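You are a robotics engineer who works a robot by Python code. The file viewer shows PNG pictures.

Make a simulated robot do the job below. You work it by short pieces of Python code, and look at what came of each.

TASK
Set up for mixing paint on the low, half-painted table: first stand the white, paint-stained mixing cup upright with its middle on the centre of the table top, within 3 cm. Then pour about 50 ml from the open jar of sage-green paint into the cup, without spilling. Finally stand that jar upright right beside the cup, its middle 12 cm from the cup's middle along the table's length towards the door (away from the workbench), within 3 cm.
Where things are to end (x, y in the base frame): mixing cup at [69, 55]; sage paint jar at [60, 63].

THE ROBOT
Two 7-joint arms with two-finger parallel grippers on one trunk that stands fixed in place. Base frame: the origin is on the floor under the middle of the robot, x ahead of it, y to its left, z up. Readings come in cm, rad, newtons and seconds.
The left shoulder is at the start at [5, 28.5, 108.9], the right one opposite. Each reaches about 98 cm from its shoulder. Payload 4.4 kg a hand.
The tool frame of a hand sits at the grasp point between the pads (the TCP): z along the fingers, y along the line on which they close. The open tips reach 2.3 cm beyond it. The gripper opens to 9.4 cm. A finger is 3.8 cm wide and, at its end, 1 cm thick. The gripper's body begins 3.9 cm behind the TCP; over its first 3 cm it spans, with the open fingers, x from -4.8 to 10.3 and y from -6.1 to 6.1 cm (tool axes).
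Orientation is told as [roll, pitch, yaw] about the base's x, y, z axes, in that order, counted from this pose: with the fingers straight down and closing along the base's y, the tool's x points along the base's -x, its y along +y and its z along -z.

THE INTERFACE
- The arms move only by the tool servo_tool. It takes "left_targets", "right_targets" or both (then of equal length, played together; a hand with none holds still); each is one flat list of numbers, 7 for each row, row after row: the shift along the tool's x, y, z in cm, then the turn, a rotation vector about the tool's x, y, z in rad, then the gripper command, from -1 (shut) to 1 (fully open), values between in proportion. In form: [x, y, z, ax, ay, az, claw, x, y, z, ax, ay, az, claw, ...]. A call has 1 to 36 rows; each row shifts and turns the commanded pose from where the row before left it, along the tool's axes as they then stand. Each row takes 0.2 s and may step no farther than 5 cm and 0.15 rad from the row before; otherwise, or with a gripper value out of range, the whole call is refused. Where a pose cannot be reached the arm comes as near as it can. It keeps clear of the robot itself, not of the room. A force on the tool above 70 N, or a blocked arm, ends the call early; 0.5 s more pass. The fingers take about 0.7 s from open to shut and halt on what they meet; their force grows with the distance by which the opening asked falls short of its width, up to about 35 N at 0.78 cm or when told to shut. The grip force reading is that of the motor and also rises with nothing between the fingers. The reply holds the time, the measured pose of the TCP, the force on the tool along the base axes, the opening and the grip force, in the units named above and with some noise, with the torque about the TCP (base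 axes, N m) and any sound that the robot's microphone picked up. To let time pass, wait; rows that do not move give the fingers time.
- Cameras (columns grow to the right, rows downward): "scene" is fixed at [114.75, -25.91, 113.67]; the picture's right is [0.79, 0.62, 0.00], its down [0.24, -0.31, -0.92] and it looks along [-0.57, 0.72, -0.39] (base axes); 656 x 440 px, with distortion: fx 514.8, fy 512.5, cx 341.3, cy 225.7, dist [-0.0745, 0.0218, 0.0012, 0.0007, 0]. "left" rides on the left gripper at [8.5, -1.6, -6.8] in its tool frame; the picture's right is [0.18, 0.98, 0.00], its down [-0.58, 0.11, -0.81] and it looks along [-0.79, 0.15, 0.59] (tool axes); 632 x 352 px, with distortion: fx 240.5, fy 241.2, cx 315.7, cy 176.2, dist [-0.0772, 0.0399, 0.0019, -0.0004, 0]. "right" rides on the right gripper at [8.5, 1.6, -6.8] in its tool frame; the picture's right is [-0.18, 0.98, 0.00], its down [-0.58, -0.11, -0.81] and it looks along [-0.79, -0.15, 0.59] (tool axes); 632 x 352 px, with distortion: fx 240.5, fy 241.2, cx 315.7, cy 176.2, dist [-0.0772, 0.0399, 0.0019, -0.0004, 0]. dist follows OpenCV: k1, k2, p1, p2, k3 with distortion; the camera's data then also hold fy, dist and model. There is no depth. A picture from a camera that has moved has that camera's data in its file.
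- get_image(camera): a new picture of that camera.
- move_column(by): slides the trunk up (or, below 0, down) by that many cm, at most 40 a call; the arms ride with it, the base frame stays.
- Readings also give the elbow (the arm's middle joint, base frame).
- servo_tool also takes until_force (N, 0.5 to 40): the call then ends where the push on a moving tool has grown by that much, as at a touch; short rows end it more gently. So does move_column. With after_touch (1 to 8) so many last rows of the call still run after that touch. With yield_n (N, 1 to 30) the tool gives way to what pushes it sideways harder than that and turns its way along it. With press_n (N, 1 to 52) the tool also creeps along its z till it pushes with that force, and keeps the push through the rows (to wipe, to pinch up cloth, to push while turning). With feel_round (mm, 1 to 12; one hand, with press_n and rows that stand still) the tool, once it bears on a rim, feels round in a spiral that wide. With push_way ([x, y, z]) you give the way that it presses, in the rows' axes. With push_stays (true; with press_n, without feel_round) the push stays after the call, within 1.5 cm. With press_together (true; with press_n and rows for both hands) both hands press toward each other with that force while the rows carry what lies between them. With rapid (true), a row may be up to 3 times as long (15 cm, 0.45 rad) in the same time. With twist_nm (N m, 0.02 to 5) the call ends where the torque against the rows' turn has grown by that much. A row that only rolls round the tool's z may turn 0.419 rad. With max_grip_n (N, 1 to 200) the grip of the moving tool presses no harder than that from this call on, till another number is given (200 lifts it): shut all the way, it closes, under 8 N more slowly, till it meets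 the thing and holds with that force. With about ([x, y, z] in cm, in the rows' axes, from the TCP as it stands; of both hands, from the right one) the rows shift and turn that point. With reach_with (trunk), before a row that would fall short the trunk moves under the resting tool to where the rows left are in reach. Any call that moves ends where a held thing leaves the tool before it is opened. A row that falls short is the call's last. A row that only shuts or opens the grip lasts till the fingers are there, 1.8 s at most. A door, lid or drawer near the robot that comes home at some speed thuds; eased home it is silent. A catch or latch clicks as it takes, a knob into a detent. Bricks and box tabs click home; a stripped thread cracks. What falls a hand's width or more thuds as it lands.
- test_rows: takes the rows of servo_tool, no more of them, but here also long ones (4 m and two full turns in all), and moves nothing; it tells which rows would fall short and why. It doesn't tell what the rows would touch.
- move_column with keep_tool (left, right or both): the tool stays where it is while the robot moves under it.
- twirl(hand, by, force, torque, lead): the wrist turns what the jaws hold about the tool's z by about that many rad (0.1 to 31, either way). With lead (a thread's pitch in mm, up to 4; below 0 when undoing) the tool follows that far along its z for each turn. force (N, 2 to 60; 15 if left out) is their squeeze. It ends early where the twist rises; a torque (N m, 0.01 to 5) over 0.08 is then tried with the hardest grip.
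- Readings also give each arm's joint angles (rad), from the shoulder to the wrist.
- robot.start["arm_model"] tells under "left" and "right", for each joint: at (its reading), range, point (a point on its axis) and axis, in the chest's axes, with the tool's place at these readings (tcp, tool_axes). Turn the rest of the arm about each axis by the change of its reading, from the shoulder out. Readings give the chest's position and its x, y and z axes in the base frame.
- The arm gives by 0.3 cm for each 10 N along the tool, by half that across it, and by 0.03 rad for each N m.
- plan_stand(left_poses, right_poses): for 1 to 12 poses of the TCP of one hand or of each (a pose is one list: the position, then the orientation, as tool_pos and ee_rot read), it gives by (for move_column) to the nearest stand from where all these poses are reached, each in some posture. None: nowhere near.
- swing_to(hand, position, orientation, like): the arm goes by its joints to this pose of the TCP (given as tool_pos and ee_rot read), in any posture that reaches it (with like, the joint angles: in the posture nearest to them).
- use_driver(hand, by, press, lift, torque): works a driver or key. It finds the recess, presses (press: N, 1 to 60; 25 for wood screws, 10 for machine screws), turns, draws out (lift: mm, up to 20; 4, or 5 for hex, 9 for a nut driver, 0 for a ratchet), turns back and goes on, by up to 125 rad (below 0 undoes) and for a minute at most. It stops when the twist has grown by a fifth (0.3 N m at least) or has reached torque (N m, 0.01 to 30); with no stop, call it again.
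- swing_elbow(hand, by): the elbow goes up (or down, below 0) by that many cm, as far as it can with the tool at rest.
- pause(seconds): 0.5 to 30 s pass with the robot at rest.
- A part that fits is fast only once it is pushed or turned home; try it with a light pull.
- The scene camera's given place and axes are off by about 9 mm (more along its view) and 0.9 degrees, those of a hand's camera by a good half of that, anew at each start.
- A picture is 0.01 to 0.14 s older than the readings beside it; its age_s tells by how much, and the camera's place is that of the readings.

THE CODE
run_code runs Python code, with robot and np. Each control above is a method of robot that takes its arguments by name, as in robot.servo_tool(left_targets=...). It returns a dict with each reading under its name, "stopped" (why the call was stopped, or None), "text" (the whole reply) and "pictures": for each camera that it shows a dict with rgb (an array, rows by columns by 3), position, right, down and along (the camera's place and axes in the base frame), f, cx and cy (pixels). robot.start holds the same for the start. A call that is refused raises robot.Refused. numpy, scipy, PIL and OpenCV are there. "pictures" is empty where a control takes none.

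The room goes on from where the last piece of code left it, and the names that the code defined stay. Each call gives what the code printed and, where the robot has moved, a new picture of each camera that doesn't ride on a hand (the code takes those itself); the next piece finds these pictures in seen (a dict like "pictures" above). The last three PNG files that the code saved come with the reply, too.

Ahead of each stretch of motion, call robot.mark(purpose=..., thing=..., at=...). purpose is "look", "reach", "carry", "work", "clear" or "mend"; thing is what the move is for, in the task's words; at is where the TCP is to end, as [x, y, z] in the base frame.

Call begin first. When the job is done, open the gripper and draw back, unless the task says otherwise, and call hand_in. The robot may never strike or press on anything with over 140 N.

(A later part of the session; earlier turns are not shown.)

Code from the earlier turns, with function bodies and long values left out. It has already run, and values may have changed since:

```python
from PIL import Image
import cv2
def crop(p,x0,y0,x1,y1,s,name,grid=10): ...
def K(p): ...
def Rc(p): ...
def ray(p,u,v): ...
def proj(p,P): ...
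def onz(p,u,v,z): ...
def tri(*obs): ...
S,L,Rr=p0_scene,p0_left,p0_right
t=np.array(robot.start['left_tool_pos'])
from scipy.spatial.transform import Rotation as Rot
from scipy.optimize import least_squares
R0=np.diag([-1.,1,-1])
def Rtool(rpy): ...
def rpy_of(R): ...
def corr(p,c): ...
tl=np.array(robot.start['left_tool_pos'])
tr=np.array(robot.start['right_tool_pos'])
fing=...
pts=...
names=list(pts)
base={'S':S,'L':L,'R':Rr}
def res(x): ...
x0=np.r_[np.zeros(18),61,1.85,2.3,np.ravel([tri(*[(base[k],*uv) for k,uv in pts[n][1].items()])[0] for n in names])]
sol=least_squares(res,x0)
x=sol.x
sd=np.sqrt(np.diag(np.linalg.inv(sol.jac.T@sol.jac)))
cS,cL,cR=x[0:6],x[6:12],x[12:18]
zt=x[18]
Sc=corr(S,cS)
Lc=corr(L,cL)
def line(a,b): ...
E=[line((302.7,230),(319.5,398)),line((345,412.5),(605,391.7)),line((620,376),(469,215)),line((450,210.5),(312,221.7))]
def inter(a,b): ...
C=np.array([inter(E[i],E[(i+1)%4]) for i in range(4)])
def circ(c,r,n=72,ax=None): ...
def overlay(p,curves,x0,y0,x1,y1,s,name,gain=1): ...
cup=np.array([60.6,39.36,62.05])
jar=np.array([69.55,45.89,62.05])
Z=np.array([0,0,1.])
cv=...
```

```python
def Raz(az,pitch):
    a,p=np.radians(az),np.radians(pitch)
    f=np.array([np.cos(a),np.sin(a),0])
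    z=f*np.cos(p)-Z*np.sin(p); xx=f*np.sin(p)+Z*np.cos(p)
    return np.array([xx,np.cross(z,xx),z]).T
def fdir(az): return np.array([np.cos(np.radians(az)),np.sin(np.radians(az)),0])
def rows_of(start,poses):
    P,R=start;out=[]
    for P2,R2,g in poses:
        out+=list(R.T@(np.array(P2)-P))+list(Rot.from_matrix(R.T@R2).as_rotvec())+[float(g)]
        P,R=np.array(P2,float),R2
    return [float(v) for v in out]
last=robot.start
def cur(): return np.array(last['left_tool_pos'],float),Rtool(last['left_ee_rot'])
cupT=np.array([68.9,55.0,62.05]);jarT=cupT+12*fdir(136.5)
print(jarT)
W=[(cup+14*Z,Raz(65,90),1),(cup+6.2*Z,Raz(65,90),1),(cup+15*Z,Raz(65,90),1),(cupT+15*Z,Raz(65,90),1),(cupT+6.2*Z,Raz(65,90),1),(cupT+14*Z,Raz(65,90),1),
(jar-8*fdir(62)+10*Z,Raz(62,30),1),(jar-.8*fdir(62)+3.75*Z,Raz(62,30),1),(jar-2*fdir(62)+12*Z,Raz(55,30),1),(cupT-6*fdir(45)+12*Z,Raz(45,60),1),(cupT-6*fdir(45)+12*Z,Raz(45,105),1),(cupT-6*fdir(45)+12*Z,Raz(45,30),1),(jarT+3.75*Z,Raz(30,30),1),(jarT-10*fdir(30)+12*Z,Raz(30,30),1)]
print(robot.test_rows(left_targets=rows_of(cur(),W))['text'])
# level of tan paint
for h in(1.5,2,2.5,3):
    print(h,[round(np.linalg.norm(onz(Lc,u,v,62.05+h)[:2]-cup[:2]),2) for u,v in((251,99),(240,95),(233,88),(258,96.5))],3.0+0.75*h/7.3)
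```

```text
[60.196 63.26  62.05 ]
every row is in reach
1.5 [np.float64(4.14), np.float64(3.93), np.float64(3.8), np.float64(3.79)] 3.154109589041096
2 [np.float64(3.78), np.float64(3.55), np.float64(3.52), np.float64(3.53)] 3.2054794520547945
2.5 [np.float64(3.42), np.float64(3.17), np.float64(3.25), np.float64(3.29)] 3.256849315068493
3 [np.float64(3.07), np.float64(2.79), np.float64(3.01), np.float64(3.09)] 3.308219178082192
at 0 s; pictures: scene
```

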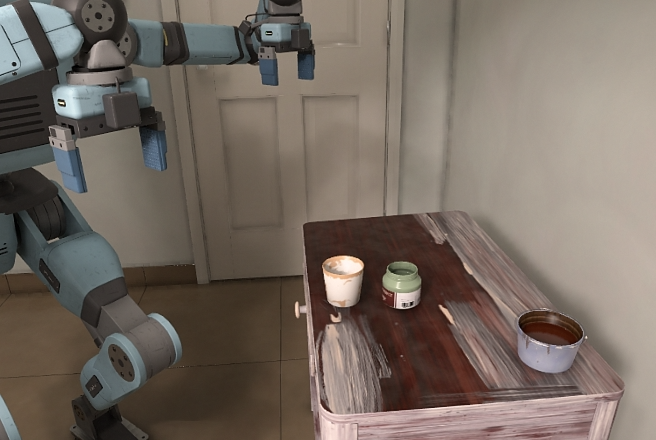

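```python
from math import comb
def bez(Ps,s):
    n=len(Ps)-1;return sum(comb(n,i)*s**i*(1-s)**(n-i)*np.array(P,float) for i,P in enumerate(Ps))
def ease(n,a=0.3):
    t=(np.arange(n)+.5)/n
    v=np.where(t<a,np.sin(t/a*np.pi/2),np.where(t>1-a,np.sin((1-t)/a*np.pi/2),1.))
    return np.cumsum(v)/v.sum()
def slerp(Ra,Rb,s): return Ra@Rot.from_rotvec(s*Rot.from_matrix(Ra.T@Rb).as_rotvec()).as_matrix()
def show(r):
    print('stopped',r['stopped'],'clock',r['clock'])
    for k in ['left_tool_pos','left_ee_rot','left_contact_force','left_wrist_torque','left_finger_gap','left_grasp_force','left_joint angles','left_elbow','chest position']: print(' ',k,r.get(k))
cmd=cur()
def go(poses,**kw):
    global last,cmd
    r=robot.servo_tool(left_targets=rows_of(cmd,poses),**kw);last=r
    cmd=(np.array(poses[-1][0],float),poses[-1][1]) if not r['stopped'] else cur()
    P,R=cur();print('err',P-cmd[0],Rot.from_matrix(R@cmd[1].T).as_rotvec())
    return r
def pic(c):
    p=robot.get_image(camera=c)['pictures'][c];return p
def save(p,n,s=2,g=1): 
    im=Image.fromarray(np.clip(p['rgb']*float(g),0,255).astype(np.uint8));im.resize((im.width*s,im.height*s),Image.LANCZOS).save(n)
Rcup=Raz(65,90)
P1=np.array([cup[0],cup[1],74.5])
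robot.mark(purpose='reach',thing='mixing cup',at=[60.6,39.4,68.0])
P0,Ra=cmd
path=[(bez([P0,P0+[14,-6,-4],P1+10*Z,P1],s),slerp(Ra,Rcup,s),1) for s in ease(18,.28)]
r=go(path);print(r['text'])
L1=pic('left');S1=pic('scene');r1=r
cv=[circ(cup+7.25*Z,3.9),circ(cup+2.5*Z,3.25)]
overlay(corr(L1,cL),cv,0,0,632,352,2,'a.png')
```

```text
err [-0.06  0.01  0.19] [-0.001 -0.003 -0.002]
clock: 4.0
left_tool_pos: [60.54, 39.37, 74.69]
left_ee_rot: [0.003, 0.0, -2.009]
left_contact_force: [-0.1, 0.8, 0.6]
left_wrist_torque: [-0.01, 0.04, -0.01]
left_finger_gap: 9.39
left_grasp_force: 0.1
left_joint angles: [-1.157, 2.527, 0.4, 1.625, 2.033, -0.689, -1.428]
left_elbow: [37.54, 52.04, 121.28]
right_tool_pos: [56.87, 1.24, 98.04]
right_ee_rot: [0.0, 0.001, 0.0]
right_contact_force: [-0.3, -0.4, -0.3]
right_wrist_torque: [0.01, 0.01, 0.02]
right_finger_gap: 9.4
right_grasp_force: 0.0
right_joint angles: [1.445, 0.227, -1.285, 1.599, -1.689, 1.831, -1.803]
right_elbow: [46.13, -35.88, 104.13]
left joints allow a turn about the tool's z of: [1.571, -4.363]
trunk travel left (down, up): [-16.8, 39.6]
chest position: [-0.02, -0.09, 108.84]
chest axes: [[1.0, 0.0, -0.0002], [0.0, 1.0, 0.0002], [0.0002, -0.0002, 1.0]]
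at 4 s; pictures: scene, a.png
```

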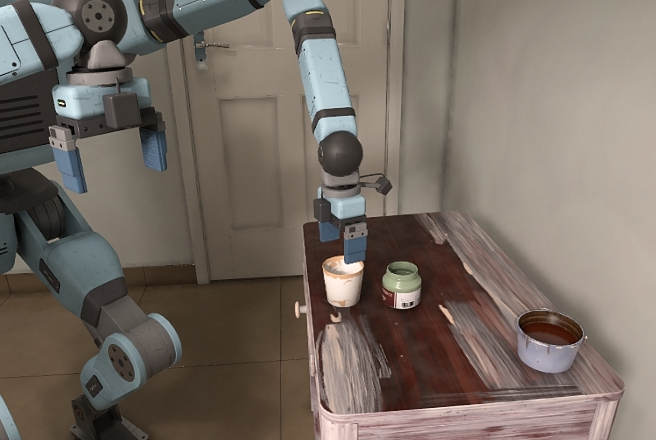

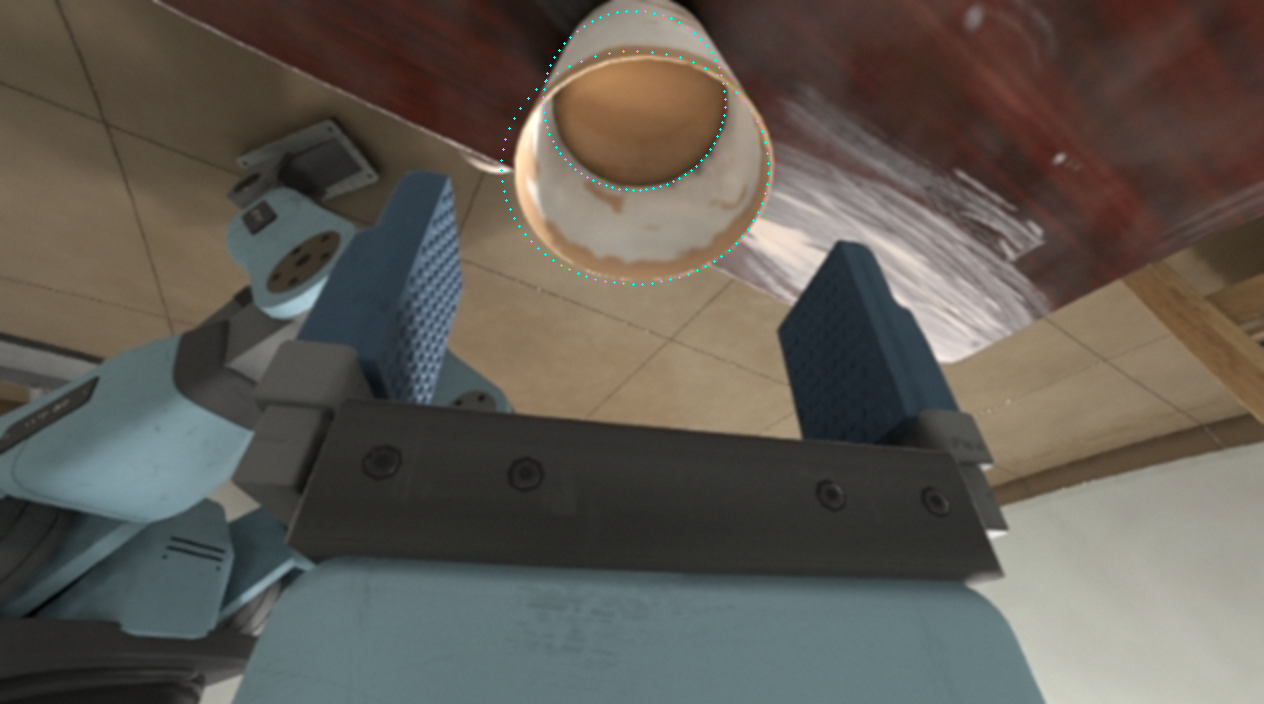

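```python
crop(L1,245,0,400,150,7,'a.png',10)
crop(S1,305,190,400,310,9,'b.png',10)
crop(L1,460,0,560,130,7,'c.png',10)
print({k:v for k,v in L1.items() if k!='rgb'})
```

```text
{'position': array([62.68, 47.5 , 81.63]), 'right': array([ 0.968, -0.251,  0.003]), 'down': array([-0.151, -0.572,  0.806]), 'along': array([-0.2  , -0.781, -0.592]), 'f': 240.5, 'cx': 315.7, 'cy': 176.2, 'fy': 241.2, 'dist': array([-0.077,  0.04 ,  0.002, -0.   ,  0.   ]), 'model': 'radial', 'age_s': 0.051}
at 4 s; pictures: a.png, b.png, c.png
```

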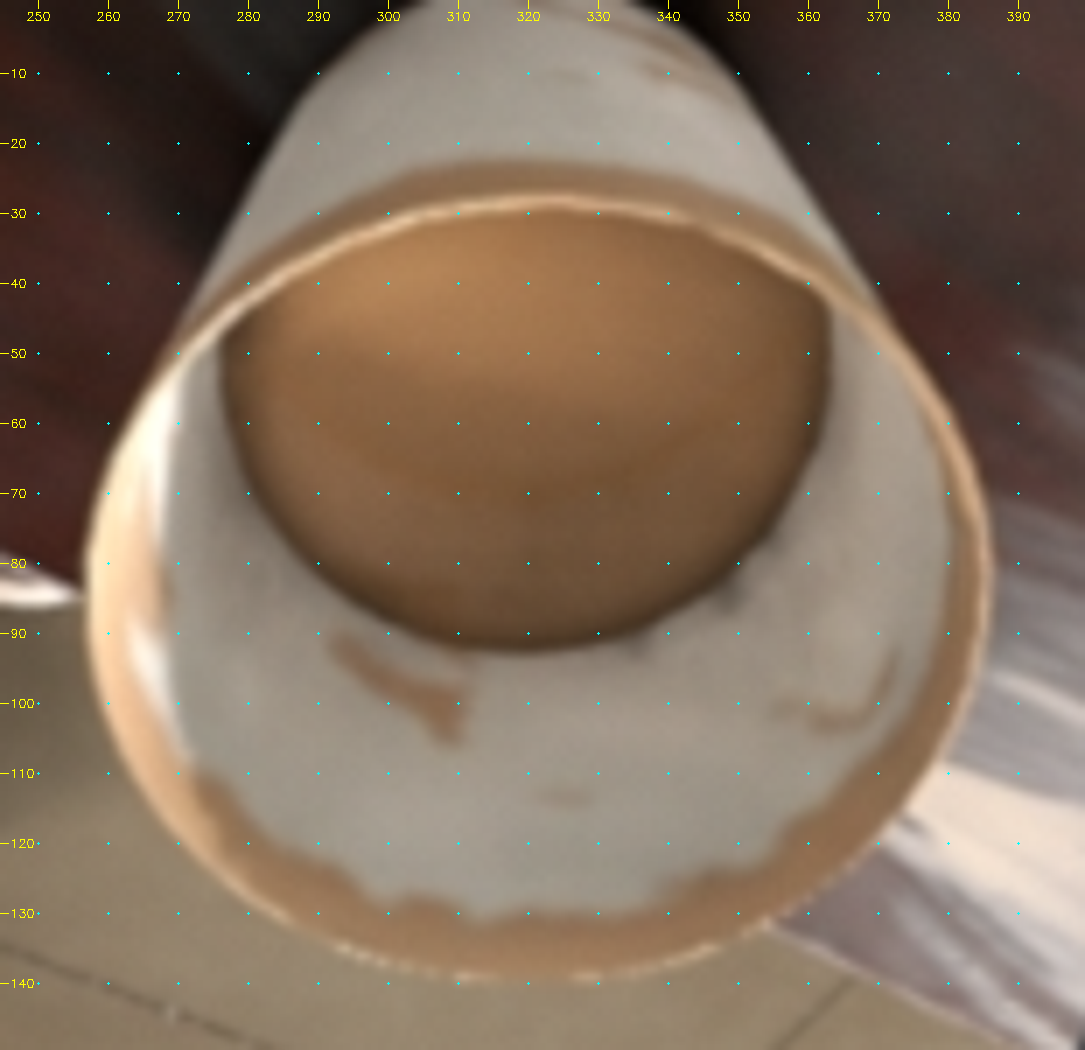

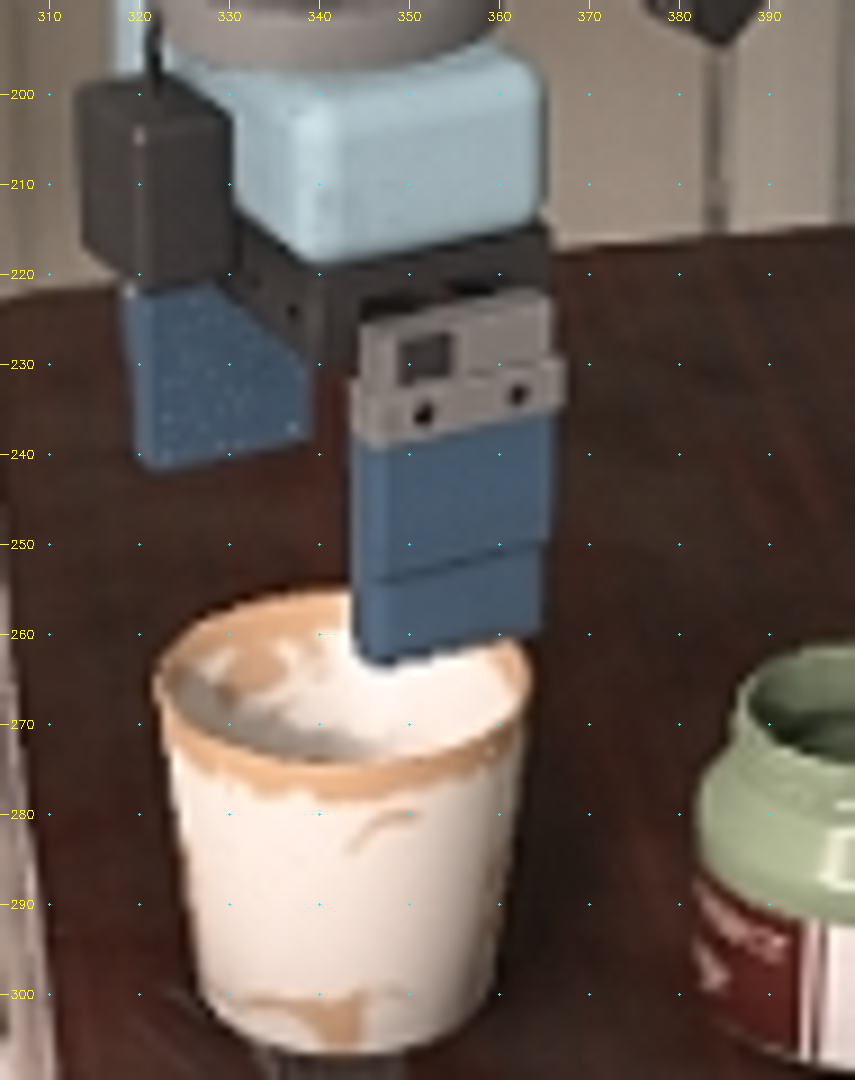

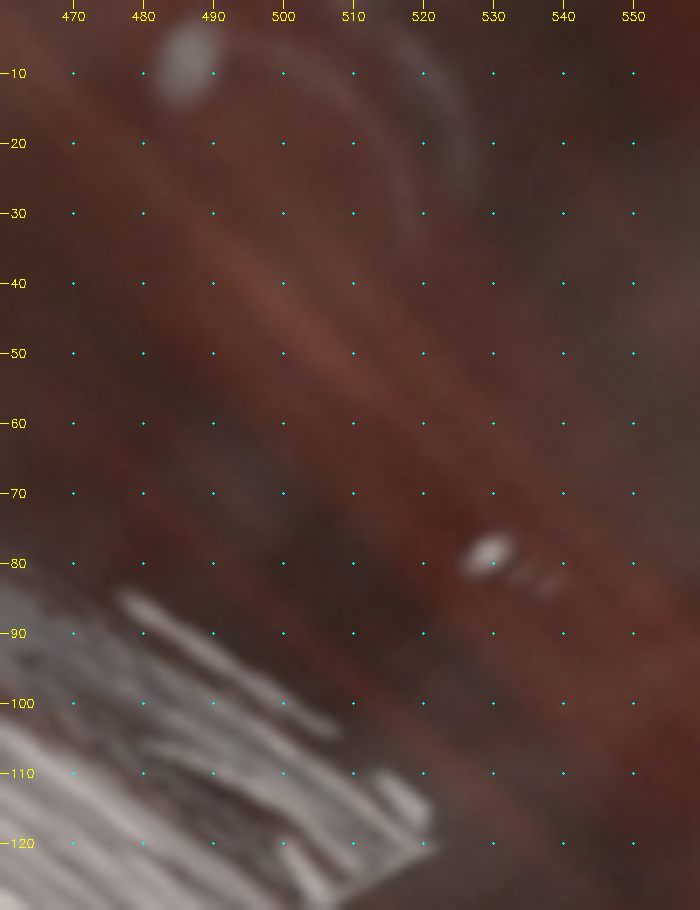

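```python
base.update({'L1':L1})
pts['s1'][1]['L1']=(486.3,8.7);pts['s2'][1]['L1']=(529.3,78.7)
# fingers in general form: (cam,P,R,sx(tool),y,u,v)
fing2=[(k,t,R0,-sx,y,u,v) for k,t,sx,y,u,v in fing]
Pa,Ra=np.array(r1['left_tool_pos']),Rtool(r1['left_ee_rot'])
fing2+=[('S',Pa,Ra,-1,-4.7,322,241.7),('S',Pa,Ra,1,-4.7,339.2,238.2),('S',Pa,Ra,-1,5.7,346.3,263.8),('S',Pa,Ra,1,5.7,364.7,259.7)]
circs={'cup':[('L1',[(322,27.5),(300,31.3),(280,42),(269.5,51.3),(260.3,66),(257,84),(260,104),(270,120),(285,131.7),(300,137.5),(320,140),(340,136.7),(360,127.7),(378,110),(384,96),(386.3,81),(381,60),(370,46),(350,33.3)])]}
def bundle():
    global cS,cL,cR,zt,Sc,PP,RR
    names=list(pts);cn=list(circs)
    def res(x):
        cs={'S':x[0:6],'L':x[6:12],'R':x[12:18]}; zt=x[18]; hw=x[19]; tip=x[20]; rad=x[21:21+len(cn)];P=x[21+len(cn):].reshape(-1,3)
        cam={k:corr(base[k],cs[k[0]]) for k in base}
        r=[]
        r+=list(cs['S']/[.6,.6,1,.01,.01,.01])
        for k in 'LR': r+=list(cs[k]/[.3,.3,.5,.007,.007,.007])
        r+=[(hw-1.85)/.1,(tip-2.3)/.07]
        for k,t,R,sx,y,u,v in fing2:
            r+=list((proj(cam[k],t+R@[sx*hw,y,tip])[0]-[u,v])/(0.9 if k=='S' else 2.))
        for n,Pp in zip(names,P):
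            if pts[n][0]: r.append((Pp[2]-zt)/.03)
            for k,uv in pts[n][1].items(): r+=list((proj(cam[k],Pp)[0]-uv)/(0.7 if len(k)==1 else 1.3))
        for n,ra in zip(cn,rad):
            c=P[names.index(n)]
            for k,uvs in circs[n]:
                for u,v in uvs: r.append((np.linalg.norm(onz(cam[k],u,v,c[2])-c)-ra)/.06)
        return np.array(r)
    x0=np.r_[cS,cL,cR,zt,1.85,2.3,[3.5]*len(cn),np.ravel([tri(*[(base[k],*uv) for k,uv in pts[n][1].items()])[0] for n in names])]
    sol=least_squares(res,x0);x=sol.x
    print(x[:18].reshape(3,6),x[18:21+len(cn)],2*sol.cost,len(sol.fun)-len(x))
    cS,cL,cR=x[0:6],x[6:12],x[12:18];zt=x[18];Sc=corr(S,cS)
    PP=dict(zip(names,x[21+len(cn):].reshape(-1,3)));RR=dict(zip(cn,x[21:]))
    print(PP['cup'],PP['jar'])
bundle()
L1c=corr(L1,cL)
liq=[(275.8,52),(277,62),(281,71),(290,82),(300,89),(320,93),(335,89.8),(350,80),(358,70),(362,60),(363.4,48)]
for h in np.arange(1.6,3.2,.2):
    rr=np.array([np.linalg.norm(onz(L1c,u,v,zt+h)[:2]-PP['cup'][:2]) for u,v in liq]);print(round(h,1),rr.mean().round(3),rr.std().round(3))
print([np.linalg.norm(onz(L1c,u,v,zt+.1)[:2]-PP['cup'][:2]).round(2) for u,v in((303,0),(290,10),(336,0),(348,9))])
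```

```text
[[-0.923 -0.339 -0.98  -0.006 -0.016  0.005]
 [-0.172 -0.097 -0.249  0.003  0.007 -0.004]
 [ 0.072 -0.121  0.702  0.003  0.002  0.009]] [61.767  1.821  2.291  3.847] 41.8316164975837 90
[60.825 39.282 69.169] [69.603 46.034 68.631]
1.6 3.579 0.165
1.8 3.492 0.131
2.0 3.406 0.096
2.2 3.322 0.061
2.4 3.24 0.031
2.6 3.16 0.033
2.8 3.082 0.067
3.0 3.006 0.106
[np.float64(3.09), np.float64(3.1), np.float64(3.08), np.float64(3.09)]
at 4 s; pictures: none, as the robot has not moved
```

```python
cup=np.r_[PP['cup'][:2],zt];jar=np.r_[PP['jar'][:2],zt]
Pg=np.r_[cup[:2],67.8]
robot.mark(purpose='reach',thing='mixing cup',at=Pg.round(1).tolist())
P0=cmd[0]
path=[(bez([P0,Pg+4.5*Z,Pg+2.5*Z,Pg],s),Rcup,1) for s in ease(6,.4)]
r=go(path);show(r)
if not r['stopped'] and np.linalg.norm(r['left_contact_force'])<3:
    r=go([(Pg,Rcup,-1)],max_grip_n=10);show(r)
L2=pic('left');save(L2,'a.png');r2=r
```

```text
err [-0.205 -0.012  6.11 ] [-0.001 -0.003  0.   ]
stopped None clock 4.7
  left_tool_pos [60.62, 39.27, 73.91]
  left_ee_rot [0.003, 0.0, -2.007]
  left_contact_force [-0.4, 0.2, -0.3]
  left_wrist_torque [0.01, 0.0, 0.03]
  left_finger_gap 9.39
  left_grasp_force 0.0
  left_joint angles [-1.157, 2.562, 0.358, 1.614, 2.086, -0.648, -1.454]
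  left_elbow [38.41, 51.0, 121.21]
  chest position [-0.05, -0.07, 108.82]
err [-0.195 -0.032  6.16 ] [-0.    -0.005  0.   ]
stopped None clock 10.2
  left_tool_pos [60.63, 39.25, 73.96]
  left_ee_rot [0.005, 0.002, -2.007]
  left_contact_force [0.7, -0.3, -0.1]
  left_wrist_torque [0.0, 0.02, -0.01]
  left_finger_gap 1.3
  left_grasp_force 0.4
  left_joint angles [-1.157, 2.562, 0.358, 1.618, 2.082, -0.648, -1.45]
  left_elbow [38.41, 51.0, 121.21]
  chest position [-0.04, -0.08, 108.82]
at 10 s; pictures: scene, a.png
```

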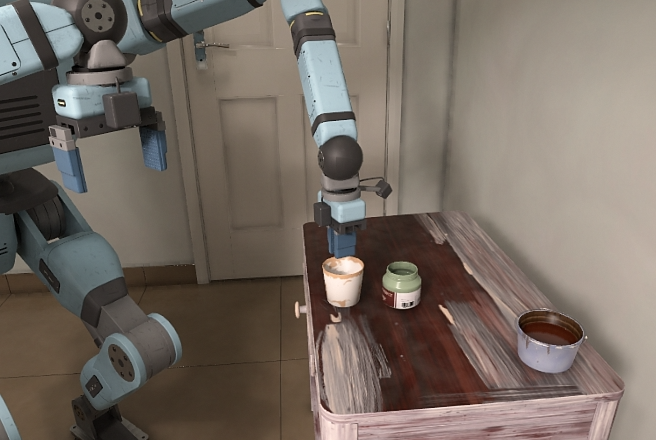

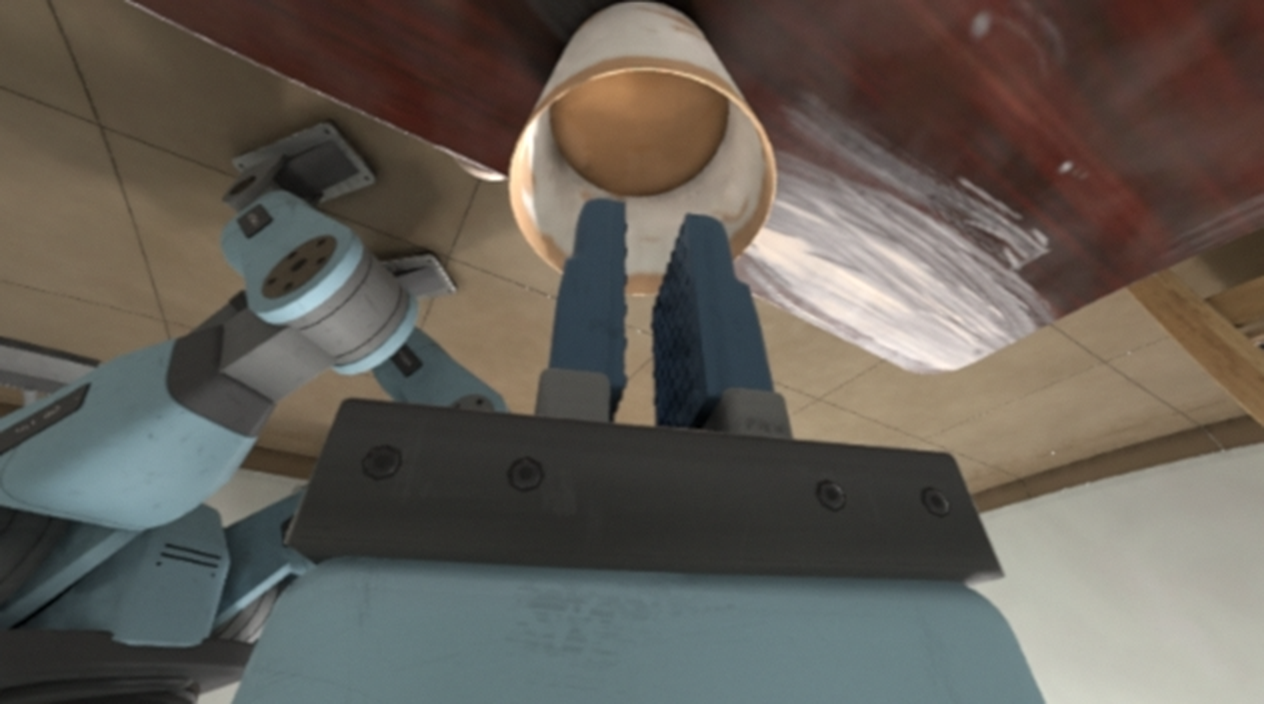

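```python
print(r2['text'])
print(robot.test_rows(left_targets=[0,0,6.1,0,0,0,1])['text'])
AM=robot.start['arm_model']['left']
def fk(q,chest=np.array([0,0,108.85])):
    R=np.eye(3);t=np.zeros(3);ps=[]
    for i in range(7):
        p=np.array(AM['point'][i]);a=np.array(AM['axis'][i]);a=a/np.linalg.norm(a)
        ps.append(R@p+t+chest)
        Ri=Rot.from_rotvec(a*(q[i]-AM['at'][i])).as_matrix()
        t=t+R@(p-Ri@p);R=R@Ri
    return R@np.array(AM['tcp'])+t+chest,R@np.array(AM['tool_axes']).T,ps
q=np.array(r2['left_joint angles']);print(fk(q)[0],fk(q)[2][3])
rng=np.array(AM['range'])
def ik(P,R,ez,q0,cz=108.85):
    ch=np.array([0,0,cz])
    def f(q):
        p,Rr_,ps=fk(q,ch)
        return np.r_[p-P,30*Rot.from_matrix(Rr_@R.T).as_rotvec(),.3*(ps[3][2]-ez),.01*(q-q0)]
    s=least_squares(f,q0);return s.x,np.linalg.norm(s.fun[:6]),fk(s.x,ch)[2][3]
qq=q.copy()
for ez in range(121,84,-3):
    qq,e,el=ik(cur()[0],Rcup,ez,qq);print(ez,qq,round(e,2),el)
```

```text
clock: 10.2
left_tool_pos: [60.63, 39.25, 73.96]
left_ee_rot: [0.005, 0.002, -2.007]
left_contact_force: [0.7, -0.3, -0.1]
left_mean force: [-0.11, 0.02, -0.06]
left_wrist_torque: [0.0, 0.02, -0.01]
left_finger_gap: 1.3
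left_grasp_force: 0.4
left_joint angles: [-1.157, 2.562, 0.358, 1.618, 2.082, -0.648, -1.45]
left_elbow: [38.41, 51.0, 121.21]
right_tool_pos: [56.86, 1.26, 98.06]
right_ee_rot: [0.0, 0.001, 0.0]
right_contact_force: [-0.2, 0.6, 0.7]
right_mean force: [-0.04, -0.01, -0.01]
right_wrist_torque: [0.03, -0.01, 0.02]
right_finger_gap: 9.4
right_grasp_force: 0.0
right_joint angles: [1.445, 0.227, -1.285, 1.599, -1.689, 1.831, -1.803]
right_elbow: [46.13, -35.88, 104.13]
left joints allow a turn about the tool's z of: [1.571, -4.363]
trunk travel left (down, up): [-16.8, 39.6]
chest position: [-0.04, -0.08, 108.82]
chest axes: [[1.0, 0.0, 0.0], [0.0, 1.0, 0.0], [0.0, 0.0, 1.0]]
left hand would fall short: row 1 (row 1: joint 1, 2 at its end (1 is at the shoulder); short by 6.0 cm and 0.0 rad; another posture of the arm reaches the last pose; with reach_with the robot looks for a place from which the rows are in reach)
[60.553 39.25  74.006] [ 38.278  50.916 121.424]
121 [-1.167  2.548  0.379  1.613  2.065 -0.667 -1.444] 0.0 [ 38.13   51.365 121.   ]
118 [-1.236  2.438  0.545  1.613  1.89  -0.785 -1.368] 0.0 [ 36.444  54.874 118.   ]
115 [-1.319  2.354  0.707  1.613  1.765 -0.891 -1.33 ] 0.0 [ 34.955  57.359 115.   ]
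112 [-1.417  2.287  0.873  1.613  1.664 -0.989 -1.313] 0.0 [ 33.599  59.163 112.   ]
109 [-1.529  2.237  1.048  1.613  1.578 -1.08  -1.308] 0.0 [ 32.344  60.442 109.   ]
106 [-1.654  2.202  1.231  1.613  1.5   -1.167 -1.311] 0.0 [ 31.173  61.285 106.   ]
103 [-1.788  2.183  1.422  1.613  1.426 -1.251 -1.32 ] 0.0 [ 30.077  61.741 103.   ]
100 [-1.927  2.179  1.615  1.613  1.354 -1.333 -1.336] 0.0 [ 29.05   61.836 100.   ]
97 [-2.063  2.19   1.806  1.613  1.282 -1.413 -1.357] 0.0 [28.092 61.581 97.   ]
94 [-2.191  2.215  1.99   1.612  1.209 -1.492 -1.384] 0.0 [27.201 60.975 94.   ]
91 [-2.306  2.255  2.163  1.612  1.132 -1.571 -1.417] 0.0 [26.381 60.    91.   ]
88 [-2.408  2.308  2.325  1.612  1.05  -1.65  -1.458] 0.0 [25.64  58.621 88.   ]
85 [-2.495  2.374  2.478  1.612  0.958 -1.729 -1.509] 0.0 [24.988 56.778 85.   ]
at 11 s; pictures: scene
```

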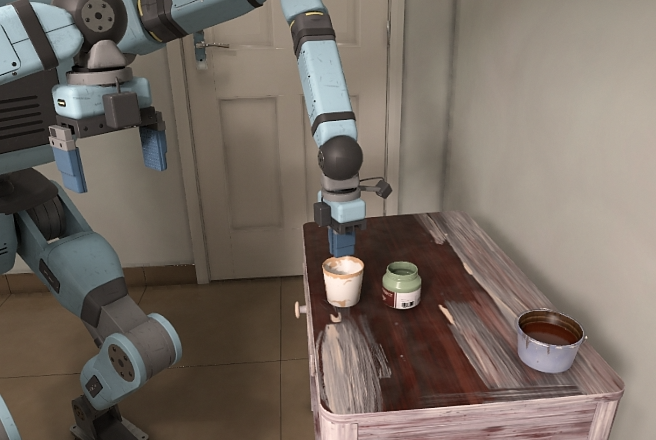

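```python
cmd=cur()
Pend=np.r_[cup[:2],78.5]
qn=np.array([1.488,0.94,-1.91,1.613,1.5,-1.167,-1.311])
def segd(p,a,b):
    t=np.clip((p-a)@(b-a)/((b-a)@(b-a)),0,1);return np.linalg.norm(p-a-t*(b-a))
Pnow=cur()[0];Pst=np.array([38.2,50,102.3])
for f in (.3,.4,.5,.6,.7,.8):
    V=Pnow+f*(Pst-Pnow)
    qa=q.copy()
    for ff in np.linspace(0,f,6): qa,e,el=ik(Pnow+ff*(Pst-Pnow),Rcup,121-10*ff,qa)
    for ez in (108,100,92):
        qb,e2,el2=ik(Pend,Rcup,ez,qn)
        T=[fk(qa+s*(qb-qa)) for s in np.linspace(0,1,30)]
        ps=np.array([t[0] for t in T])
        print(f,V,qa[:3],ez,qb[:3],'dev',round(max(segd(p,V,Pend) for p in ps),1),'minz',ps[:,2].min().round(1),'len',(np.linalg.norm(np.diff(ps,axis=0),axis=1).sum()+np.linalg.norm(V-Pnow)).round(1),'tilt',round(max(np.degrees(np.arccos(-t[1][2,2].clip(-1,1))) for t in T)))
# ordinary branch along the job
for P,R,g in W:
    out=[]
    for ez in (105,97,90):
        qb,e,el=ik(P,R,ez,qn);out.append((ez,round(e,1),np.minimum(qb-rng[:,0],rng[:,1]-qb).min().round(2),int(np.minimum(qb-rng[:,0],rng[:,1]-qb).argmin()+1)))
    print(P,[tuple(map(float,o)) for o in out])
```

```text
0.3 [53.901 42.475 82.462] [-1.093  2.116  0.687] 108 [ 1.563  0.962 -1.903] dev 23.8 minz 72.2 len 74.7 tilt 15
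0.3 [53.901 42.475 82.462] [-1.093  2.116  0.687] 100 [ 1.196  0.979 -1.397] dev 24.1 minz 74.1 len 72.9 tilt 8
0.3 [53.901 42.475 82.462] [-1.093  2.116  0.687] 92 [ 0.869  0.894 -0.928] dev 24.5 minz 74.8 len 73.1 tilt 7
0.4 [51.658 43.55  85.296] [-1.053  2.01   0.742] 108 [ 1.563  0.962 -1.903] dev 19.3 minz 73.0 len 70.2 tilt 15
0.4 [51.658 43.55  85.296] [-1.053  2.01   0.742] 100 [ 1.196  0.979 -1.397] dev 20.0 minz 74.8 len 69.4 tilt 9
0.4 [51.658 43.55  85.296] [-1.053  2.01   0.742] 92 [ 0.869  0.894 -0.928] dev 20.9 minz 75.4 len 70.7 tilt 6
0.5 [49.415 44.625 88.13 ] [-0.999  1.913  0.779] 108 [ 1.563  0.962 -1.903] dev 15.9 minz 74.0 len 67.4 tilt 16
0.5 [49.415 44.625 88.13 ] [-0.999  1.913  0.779] 100 [ 1.196  0.979 -1.397] dev 16.8 minz 75.5 len 67.2 tilt 10
0.5 [49.415 44.625 88.13 ] [-0.999  1.913  0.779] 92 [ 0.869  0.894 -0.928] dev 18.0 minz 76.0 len 69.3 tilt 6
0.6 [47.172 45.7   90.964] [-0.919  1.826  0.789] 108 [ 1.563  0.962 -1.903] dev 13.5 minz 74.9 len 66.1 tilt 17
0.6 [47.172 45.7   90.964] [-0.919  1.826  0.789] 100 [ 1.196  0.979 -1.397] dev 14.6 minz 76.2 len 66.1 tilt 11
0.6 [47.172 45.7   90.964] [-0.919  1.826  0.789] 92 [ 0.869  0.894 -0.928] dev 15.9 minz 76.6 len 68.8 tilt 6
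0.7 [44.929 46.775 93.798] [-0.789  1.749  0.75 ] 108 [ 1.563  0.962 -1.903] dev 11.1 minz 76.0 len 66.1 tilt 18
0.7 [44.929 46.775 93.798] [-0.789  1.749  0.75 ] 100 [ 1.196  0.979 -1.397] dev 12.4 minz 77.1 len 66.1 tilt 12
0.7 [44.929 46.775 93.798] [-0.789  1.749  0.75 ] 92 [ 0.869  0.894 -0.928] dev 14.0 minz 77.4 len 68.9 tilt 7
0.8 [42.686 47.85  96.632] [-0.535  1.683  0.59 ] 108 [ 1.563  0.962 -1.903] dev 8.3 minz 77.2 len 66.8 tilt 18
0.8 [42.686 47.85  96.632] [-0.535  1.683  0.59 ] 100 [ 1.196  0.979 -1.397] dev 9.7 minz 78.0 len 66.6 tilt 12
0.8 [42.686 47.85  96.632] [-0.535  1.683  0.59 ] 92 [ 0.869  0.894 -0.928] dev 11.3 minz 78.2 len 68.9 tilt 8
[60.6  39.36 76.05] [(105.0, 0.0, 0.76, 6.0), (97.0, 0.0, 0.54, 6.0), (90.0, 0.0, 0.36, 6.0)]
[60.6  39.36 68.25] [(105.0, 0.0, 0.54, 3.0), (97.0, 0.0, 0.74, 6.0), (90.0, 0.0, 0.55, 6.0)]
[60.6  39.36 77.05] [(105.0, 0.0, 0.73, 6.0), (97.0, 0.0, 0.52, 6.0), (90.0, 0.0, 0.33, 6.0)]
[68.9  55.   77.05] [(105.0, 0.0, 0.74, 6.0), (97.0, 0.0, 0.52, 6.0), (90.0, 0.0, 0.33, 6.0)]
[68.9  55.   68.25] [(105.0, 0.0, 0.45, 3.0), (97.0, 0.0, 0.75, 6.0), (90.0, 0.0, 0.55, 6.0)]
[68.9  55.   76.05] [(105.0, 0.0, 0.76, 6.0), (97.0, 0.0, 0.54, 6.0), (90.0, 0.0, 0.35, 6.0)]
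[65.794 38.826 72.05 ] [(105.0, 0.0, 0.37, 3.0), (97.0, 0.0, 0.3, 6.0), (90.0, 0.0, 0.25, 6.0)]
[69.174 45.184 65.8  ] [(105.0, 0.0, 0.1, 3.0), (97.0, 0.0, 0.55, 6.0), (90.0, 0.0, 0.49, 6.0)]
[68.611 44.124 74.05 ] [(105.0, 0.0, 0.45, 3.0), (97.0, 0.0, 0.47, 6.0), (90.0, 0.0, 0.44, 6.0)]
[64.657 50.757 74.05 ] [(105.0, 0.0, 0.68, 3.0), (97.0, 0.0, 0.74, 6.0), (90.0, 0.0, 0.61, 6.0)]
[64.657 50.757 74.05 ] [(105.0, 0.0, 0.69, 6.0), (97.0, 0.0, 0.47, 6.0), (90.0, 0.0, 0.27, 6.0)]
[64.657 50.757 74.05 ] [(105.0, 0.0, 0.48, 3.0), (97.0, 0.0, 0.68, 6.0), (90.0, 0.0, 0.67, 6.0)]
[60.196 63.26  65.8  ] [(105.0, 0.0, 0.22, 3.0), (97.0, 0.0, 0.99, 4.0), (90.0, 0.0, 0.99, 4.0)]
[51.535 58.26  74.05 ] [(105.0, 0.0, 0.56, 4.0), (97.0, 0.0, -2.0, 1.0), (90.0, 0.0, 0.56, 4.0)]
at 11 s; pictures: none, as the robot has not moved
```

```python
def go(poses,tol=0.7,**kw):
    global last,cmd
    rows=rows_of(cmd,poses)
    t=robot.test_rows(left_targets=rows)['text']
    if 'every row is in reach' not in t: raise RuntimeError(t)
    r=robot.servo_tool(left_targets=rows,**kw);last=r
    cmd=(np.array(poses[-1][0],float),poses[-1][1]) if not r['stopped'] else cur()
    P,R=cur();print('err',P-cmd[0],Rot.from_matrix(R@cmd[1].T).as_rotvec())
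    extra=[l for l in r['text'].split('\n') if not l.startswith(('left_','right_','chest','trunk','clock','left joints allow'))]
    if extra: print(extra)
    if np.linalg.norm(P-cmd[0])>tol:
        cmd=cur();raise RuntimeError(r['text'])
    return r
V=np.array([48.3,45.2,89.5])
robot.mark(purpose='mend',thing='mixing cup',at=Pend.round(1).tolist())
P0=cmd[0]
r=go([(bez([P0,V],s),Rcup,1) for s in ease(7,.35)]);show(r)
qb,e,el=ik(Pend,Rcup,97,qn);print(qb,el)
r=robot.swing_to(hand='left',position=Pend.tolist(),orientation=rpy_of(Rcup).tolist(),like=qb.tolist());last=r;show(r)
cmd=(Pend,Rcup) if np.linalg.norm(cur()[0]-Pend)<.3 else cur()
L3=pic('left');overlay(corr(L3,cL),[circ(PP['cup'],3.85)],0,0,632,352,2,'a.png')
```

```text
err [ 0.11  0.1  -0.01] [-0.004  0.002  0.002]
stopped None clock 12.5
  left_tool_pos [48.41, 45.3, 89.49]
  left_ee_rot [0.0, -0.004, -2.005]
  left_contact_force [0.0, -0.7, -0.1]
  left_wrist_torque [0.01, 0.02, 0.02]
  left_finger_gap 9.37
  left_grasp_force 0.0
  left_joint angles [-0.579, 2.194, 0.194, 2.03, 1.897, -0.949, -1.407]
  left_elbow [20.15, 62.54, 128.78]
  chest position [-0.04, -0.08, 108.82]
[ 1.064  0.958 -1.213  1.65   1.283 -1.527 -1.361] [27.779 61.797 97.   ]
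stopped None clock 17.0
  left_tool_pos [60.76, 39.2, 78.47]
  left_ee_rot [0.0, 0.004, -2.009]
  left_contact_force [0.6, 0.8, 0.2]
  left_wrist_torque [-0.01, -0.02, -0.04]
  left_finger_gap 9.37
  left_grasp_force 0.0
  left_joint angles [1.037, 0.951, -1.176, 1.649, 1.264, -1.543, -1.365]
  left_elbow [27.4, 61.74, 96.45]
  chest position [-0.03, -0.03, 108.93]
at 17 s; pictures: scene, a.png
```

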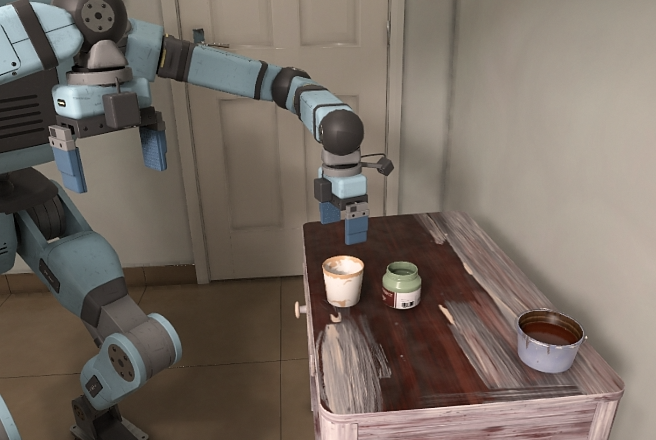

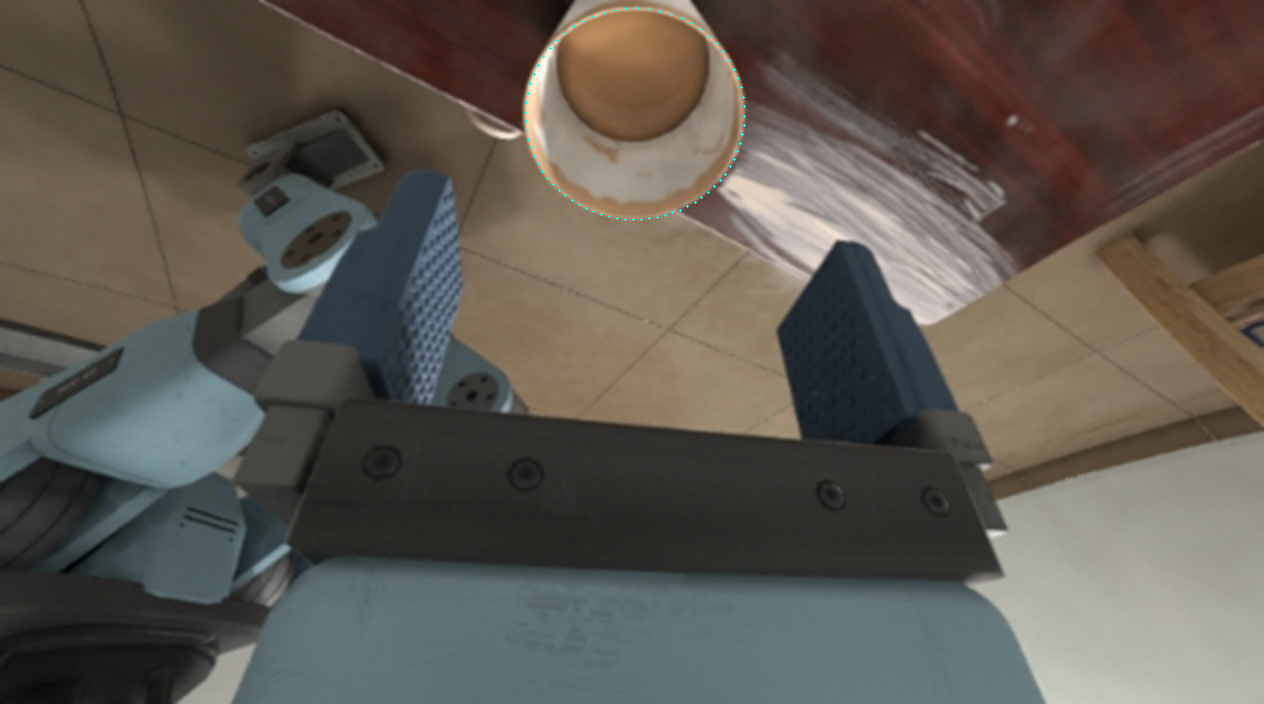

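```python
robot.mark(purpose='reach',thing='mixing cup',at=Pg.round(1).tolist())
P0=cmd[0]
r=go([(bez([P0,Pg],s),Rcup,1) for s in ease(7,.4)]);show(r)
if not r['stopped'] and np.linalg.norm(r['left_contact_force'])<3:
    r=go([(Pg,Rcup,-1)],max_grip_n=10);show(r)
L4=pic('left');save(L4,'a.png');r4=r;print(r.get('left_mean force'))
```

```text
err [ 0.015  0.038 -0.03 ] [ 0.002 -0.001 -0.002]
stopped None clock 18.8
  left_tool_pos [60.84, 39.32, 67.77]
  left_ee_rot [0.0, 0.002, -2.009]
  left_contact_force [0.2, -0.1, -0.2]
  left_wrist_torque [-0.02, 0.0, 0.02]
  left_finger_gap 9.37
  left_grasp_force 0.1
  left_joint angles [0.911, 0.888, -1.216, 1.524, 1.175, -1.381, -1.405]
  left_elbow [27.37, 59.86, 92.34]
  chest position [-0.02, -0.01, 108.93]
err [ 0.145 -0.012  0.18 ] [ 0.002 -0.001  0.   ]
stopped None clock 20.6
  left_tool_pos [60.97, 39.27, 67.98]
  left_ee_rot [0.0, 0.002, -2.007]
  left_contact_force [0.4, 0.2, 0.1]
  left_wrist_torque [0.01, 0.02, -0.03]
  left_finger_gap 7.55
  left_grasp_force 5.8
  left_joint angles [0.913, 0.885, -1.216, 1.522, 1.173, -1.381, -1.405]
  left_elbow [27.61, 59.7, 92.19]
  chest position [-0.02, -0.02, 108.93]
[0.14, -0.04, 0.19]
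at 21 s; pictures: scene, a.png
```

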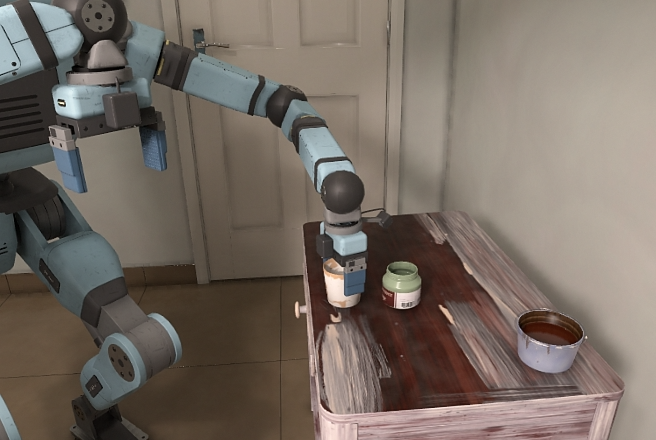

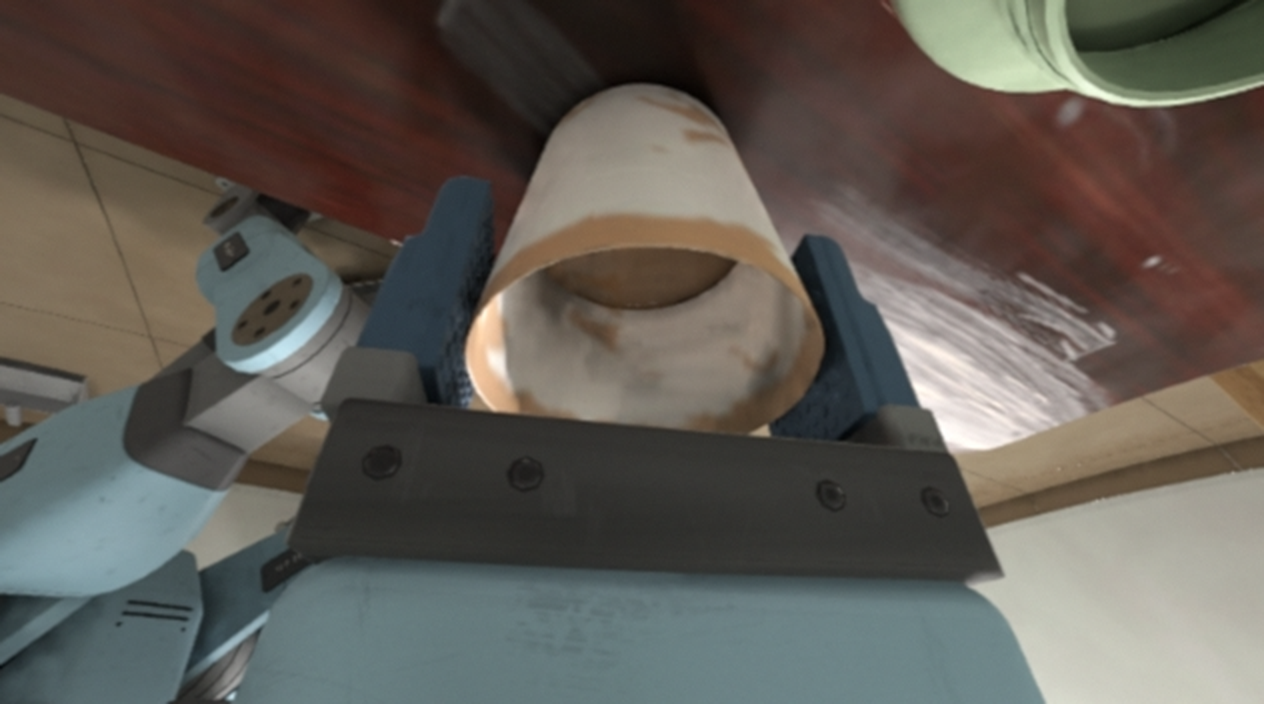

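```python
from scipy.interpolate import CubicSpline
def arclen_path(Ps,ss):
    Ps=np.array(Ps);d=np.r_[0,np.cumsum(np.linalg.norm(np.diff(Ps,axis=0),axis=1))]
    return [np.array([np.interp(s*d[-1],d,Ps[:,i]) for i in range(3)]) for s in ss]
cupT=np.array([68.8,55.3,zt]);Pp=np.r_[cupT[:2],67.85]
ctrl=[Pg,Pg+5*Z,[55.5,42,73],[53,50,72],[58,57.5,72],[66,57.5,73],Pp+5*Z,Pp]
dense=[bez(ctrl,s) for s in np.linspace(0,1,200)]
ps=arclen_path(dense,ease(18,.35))
for p in ps:
    f=[p+Rcup@[sx*1.9,5.3,0] for sx in(-1,0,1)]
    print(p,np.linalg.norm(p[:2]-jar[:2]).round(1),min(np.linalg.norm(a[:2]-jar[:2]) for a in f).round(1))
assert min(np.linalg.norm(p[:2]-jar[:2]) for p in ps)>9.1
robot.mark(purpose='carry',thing='mixing cup',at=Pp.round(1).tolist())
r=go([(p,Rcup,-1) for p in ps]);show(r)
L5=pic('left');save(L5,'a.png');r5=r
```

```text
[60.816 39.286 68.083] 11.1 7.9
[60.7   39.354 68.902] 11.1 7.9
[60.213 39.711 70.076] 11.3 7.8
[59.25  40.675 71.143] 11.7 7.6
[58.174 42.278 71.81 ] 12.0 7.2
[57.371 44.327 72.148] 12.4 7.0
[57.046 46.571 72.291] 12.6 7.0
[57.261 48.832 72.34 ] 12.7 7.1
[58.021 50.973 72.352] 12.6 7.3
[59.29  52.857 72.353] 12.4 6.9
[60.988 54.365 72.335] 12.0 6.4
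[63.006 55.406 72.255] 11.5 6.0
[65.159 55.905 72.003] 10.8 5.9
[67.098 55.867 71.372] 10.1 6.1
[68.32  55.547 70.203] 9.6 6.2
[68.724 55.35  68.96 ] 9.4 6.2
[68.796 55.303 68.133] 9.3 6.2
[68.8  55.3  67.85] 9.3 6.2
err [-0.02  0.1  -0.09] [ 0.002 -0.001  0.   ]
stopped None clock 24.6
  left_tool_pos [68.78, 55.4, 67.76]
  left_ee_rot [0.0, 0.002, -2.007]
  left_contact_force [-0.3, 0.0, 0.2]
  left_wrist_torque [-0.01, 0.01, 0.02]
  left_finger_gap 7.51
  left_grasp_force 8.3
  left_joint angles [1.009, 0.846, -1.187, 1.021, 1.285, -1.339, -1.868]
  left_elbow [30.34, 58.69, 93.81]
  chest position [0.04, 0.06, 108.73]
at 25 s; pictures: scene, a.png
```

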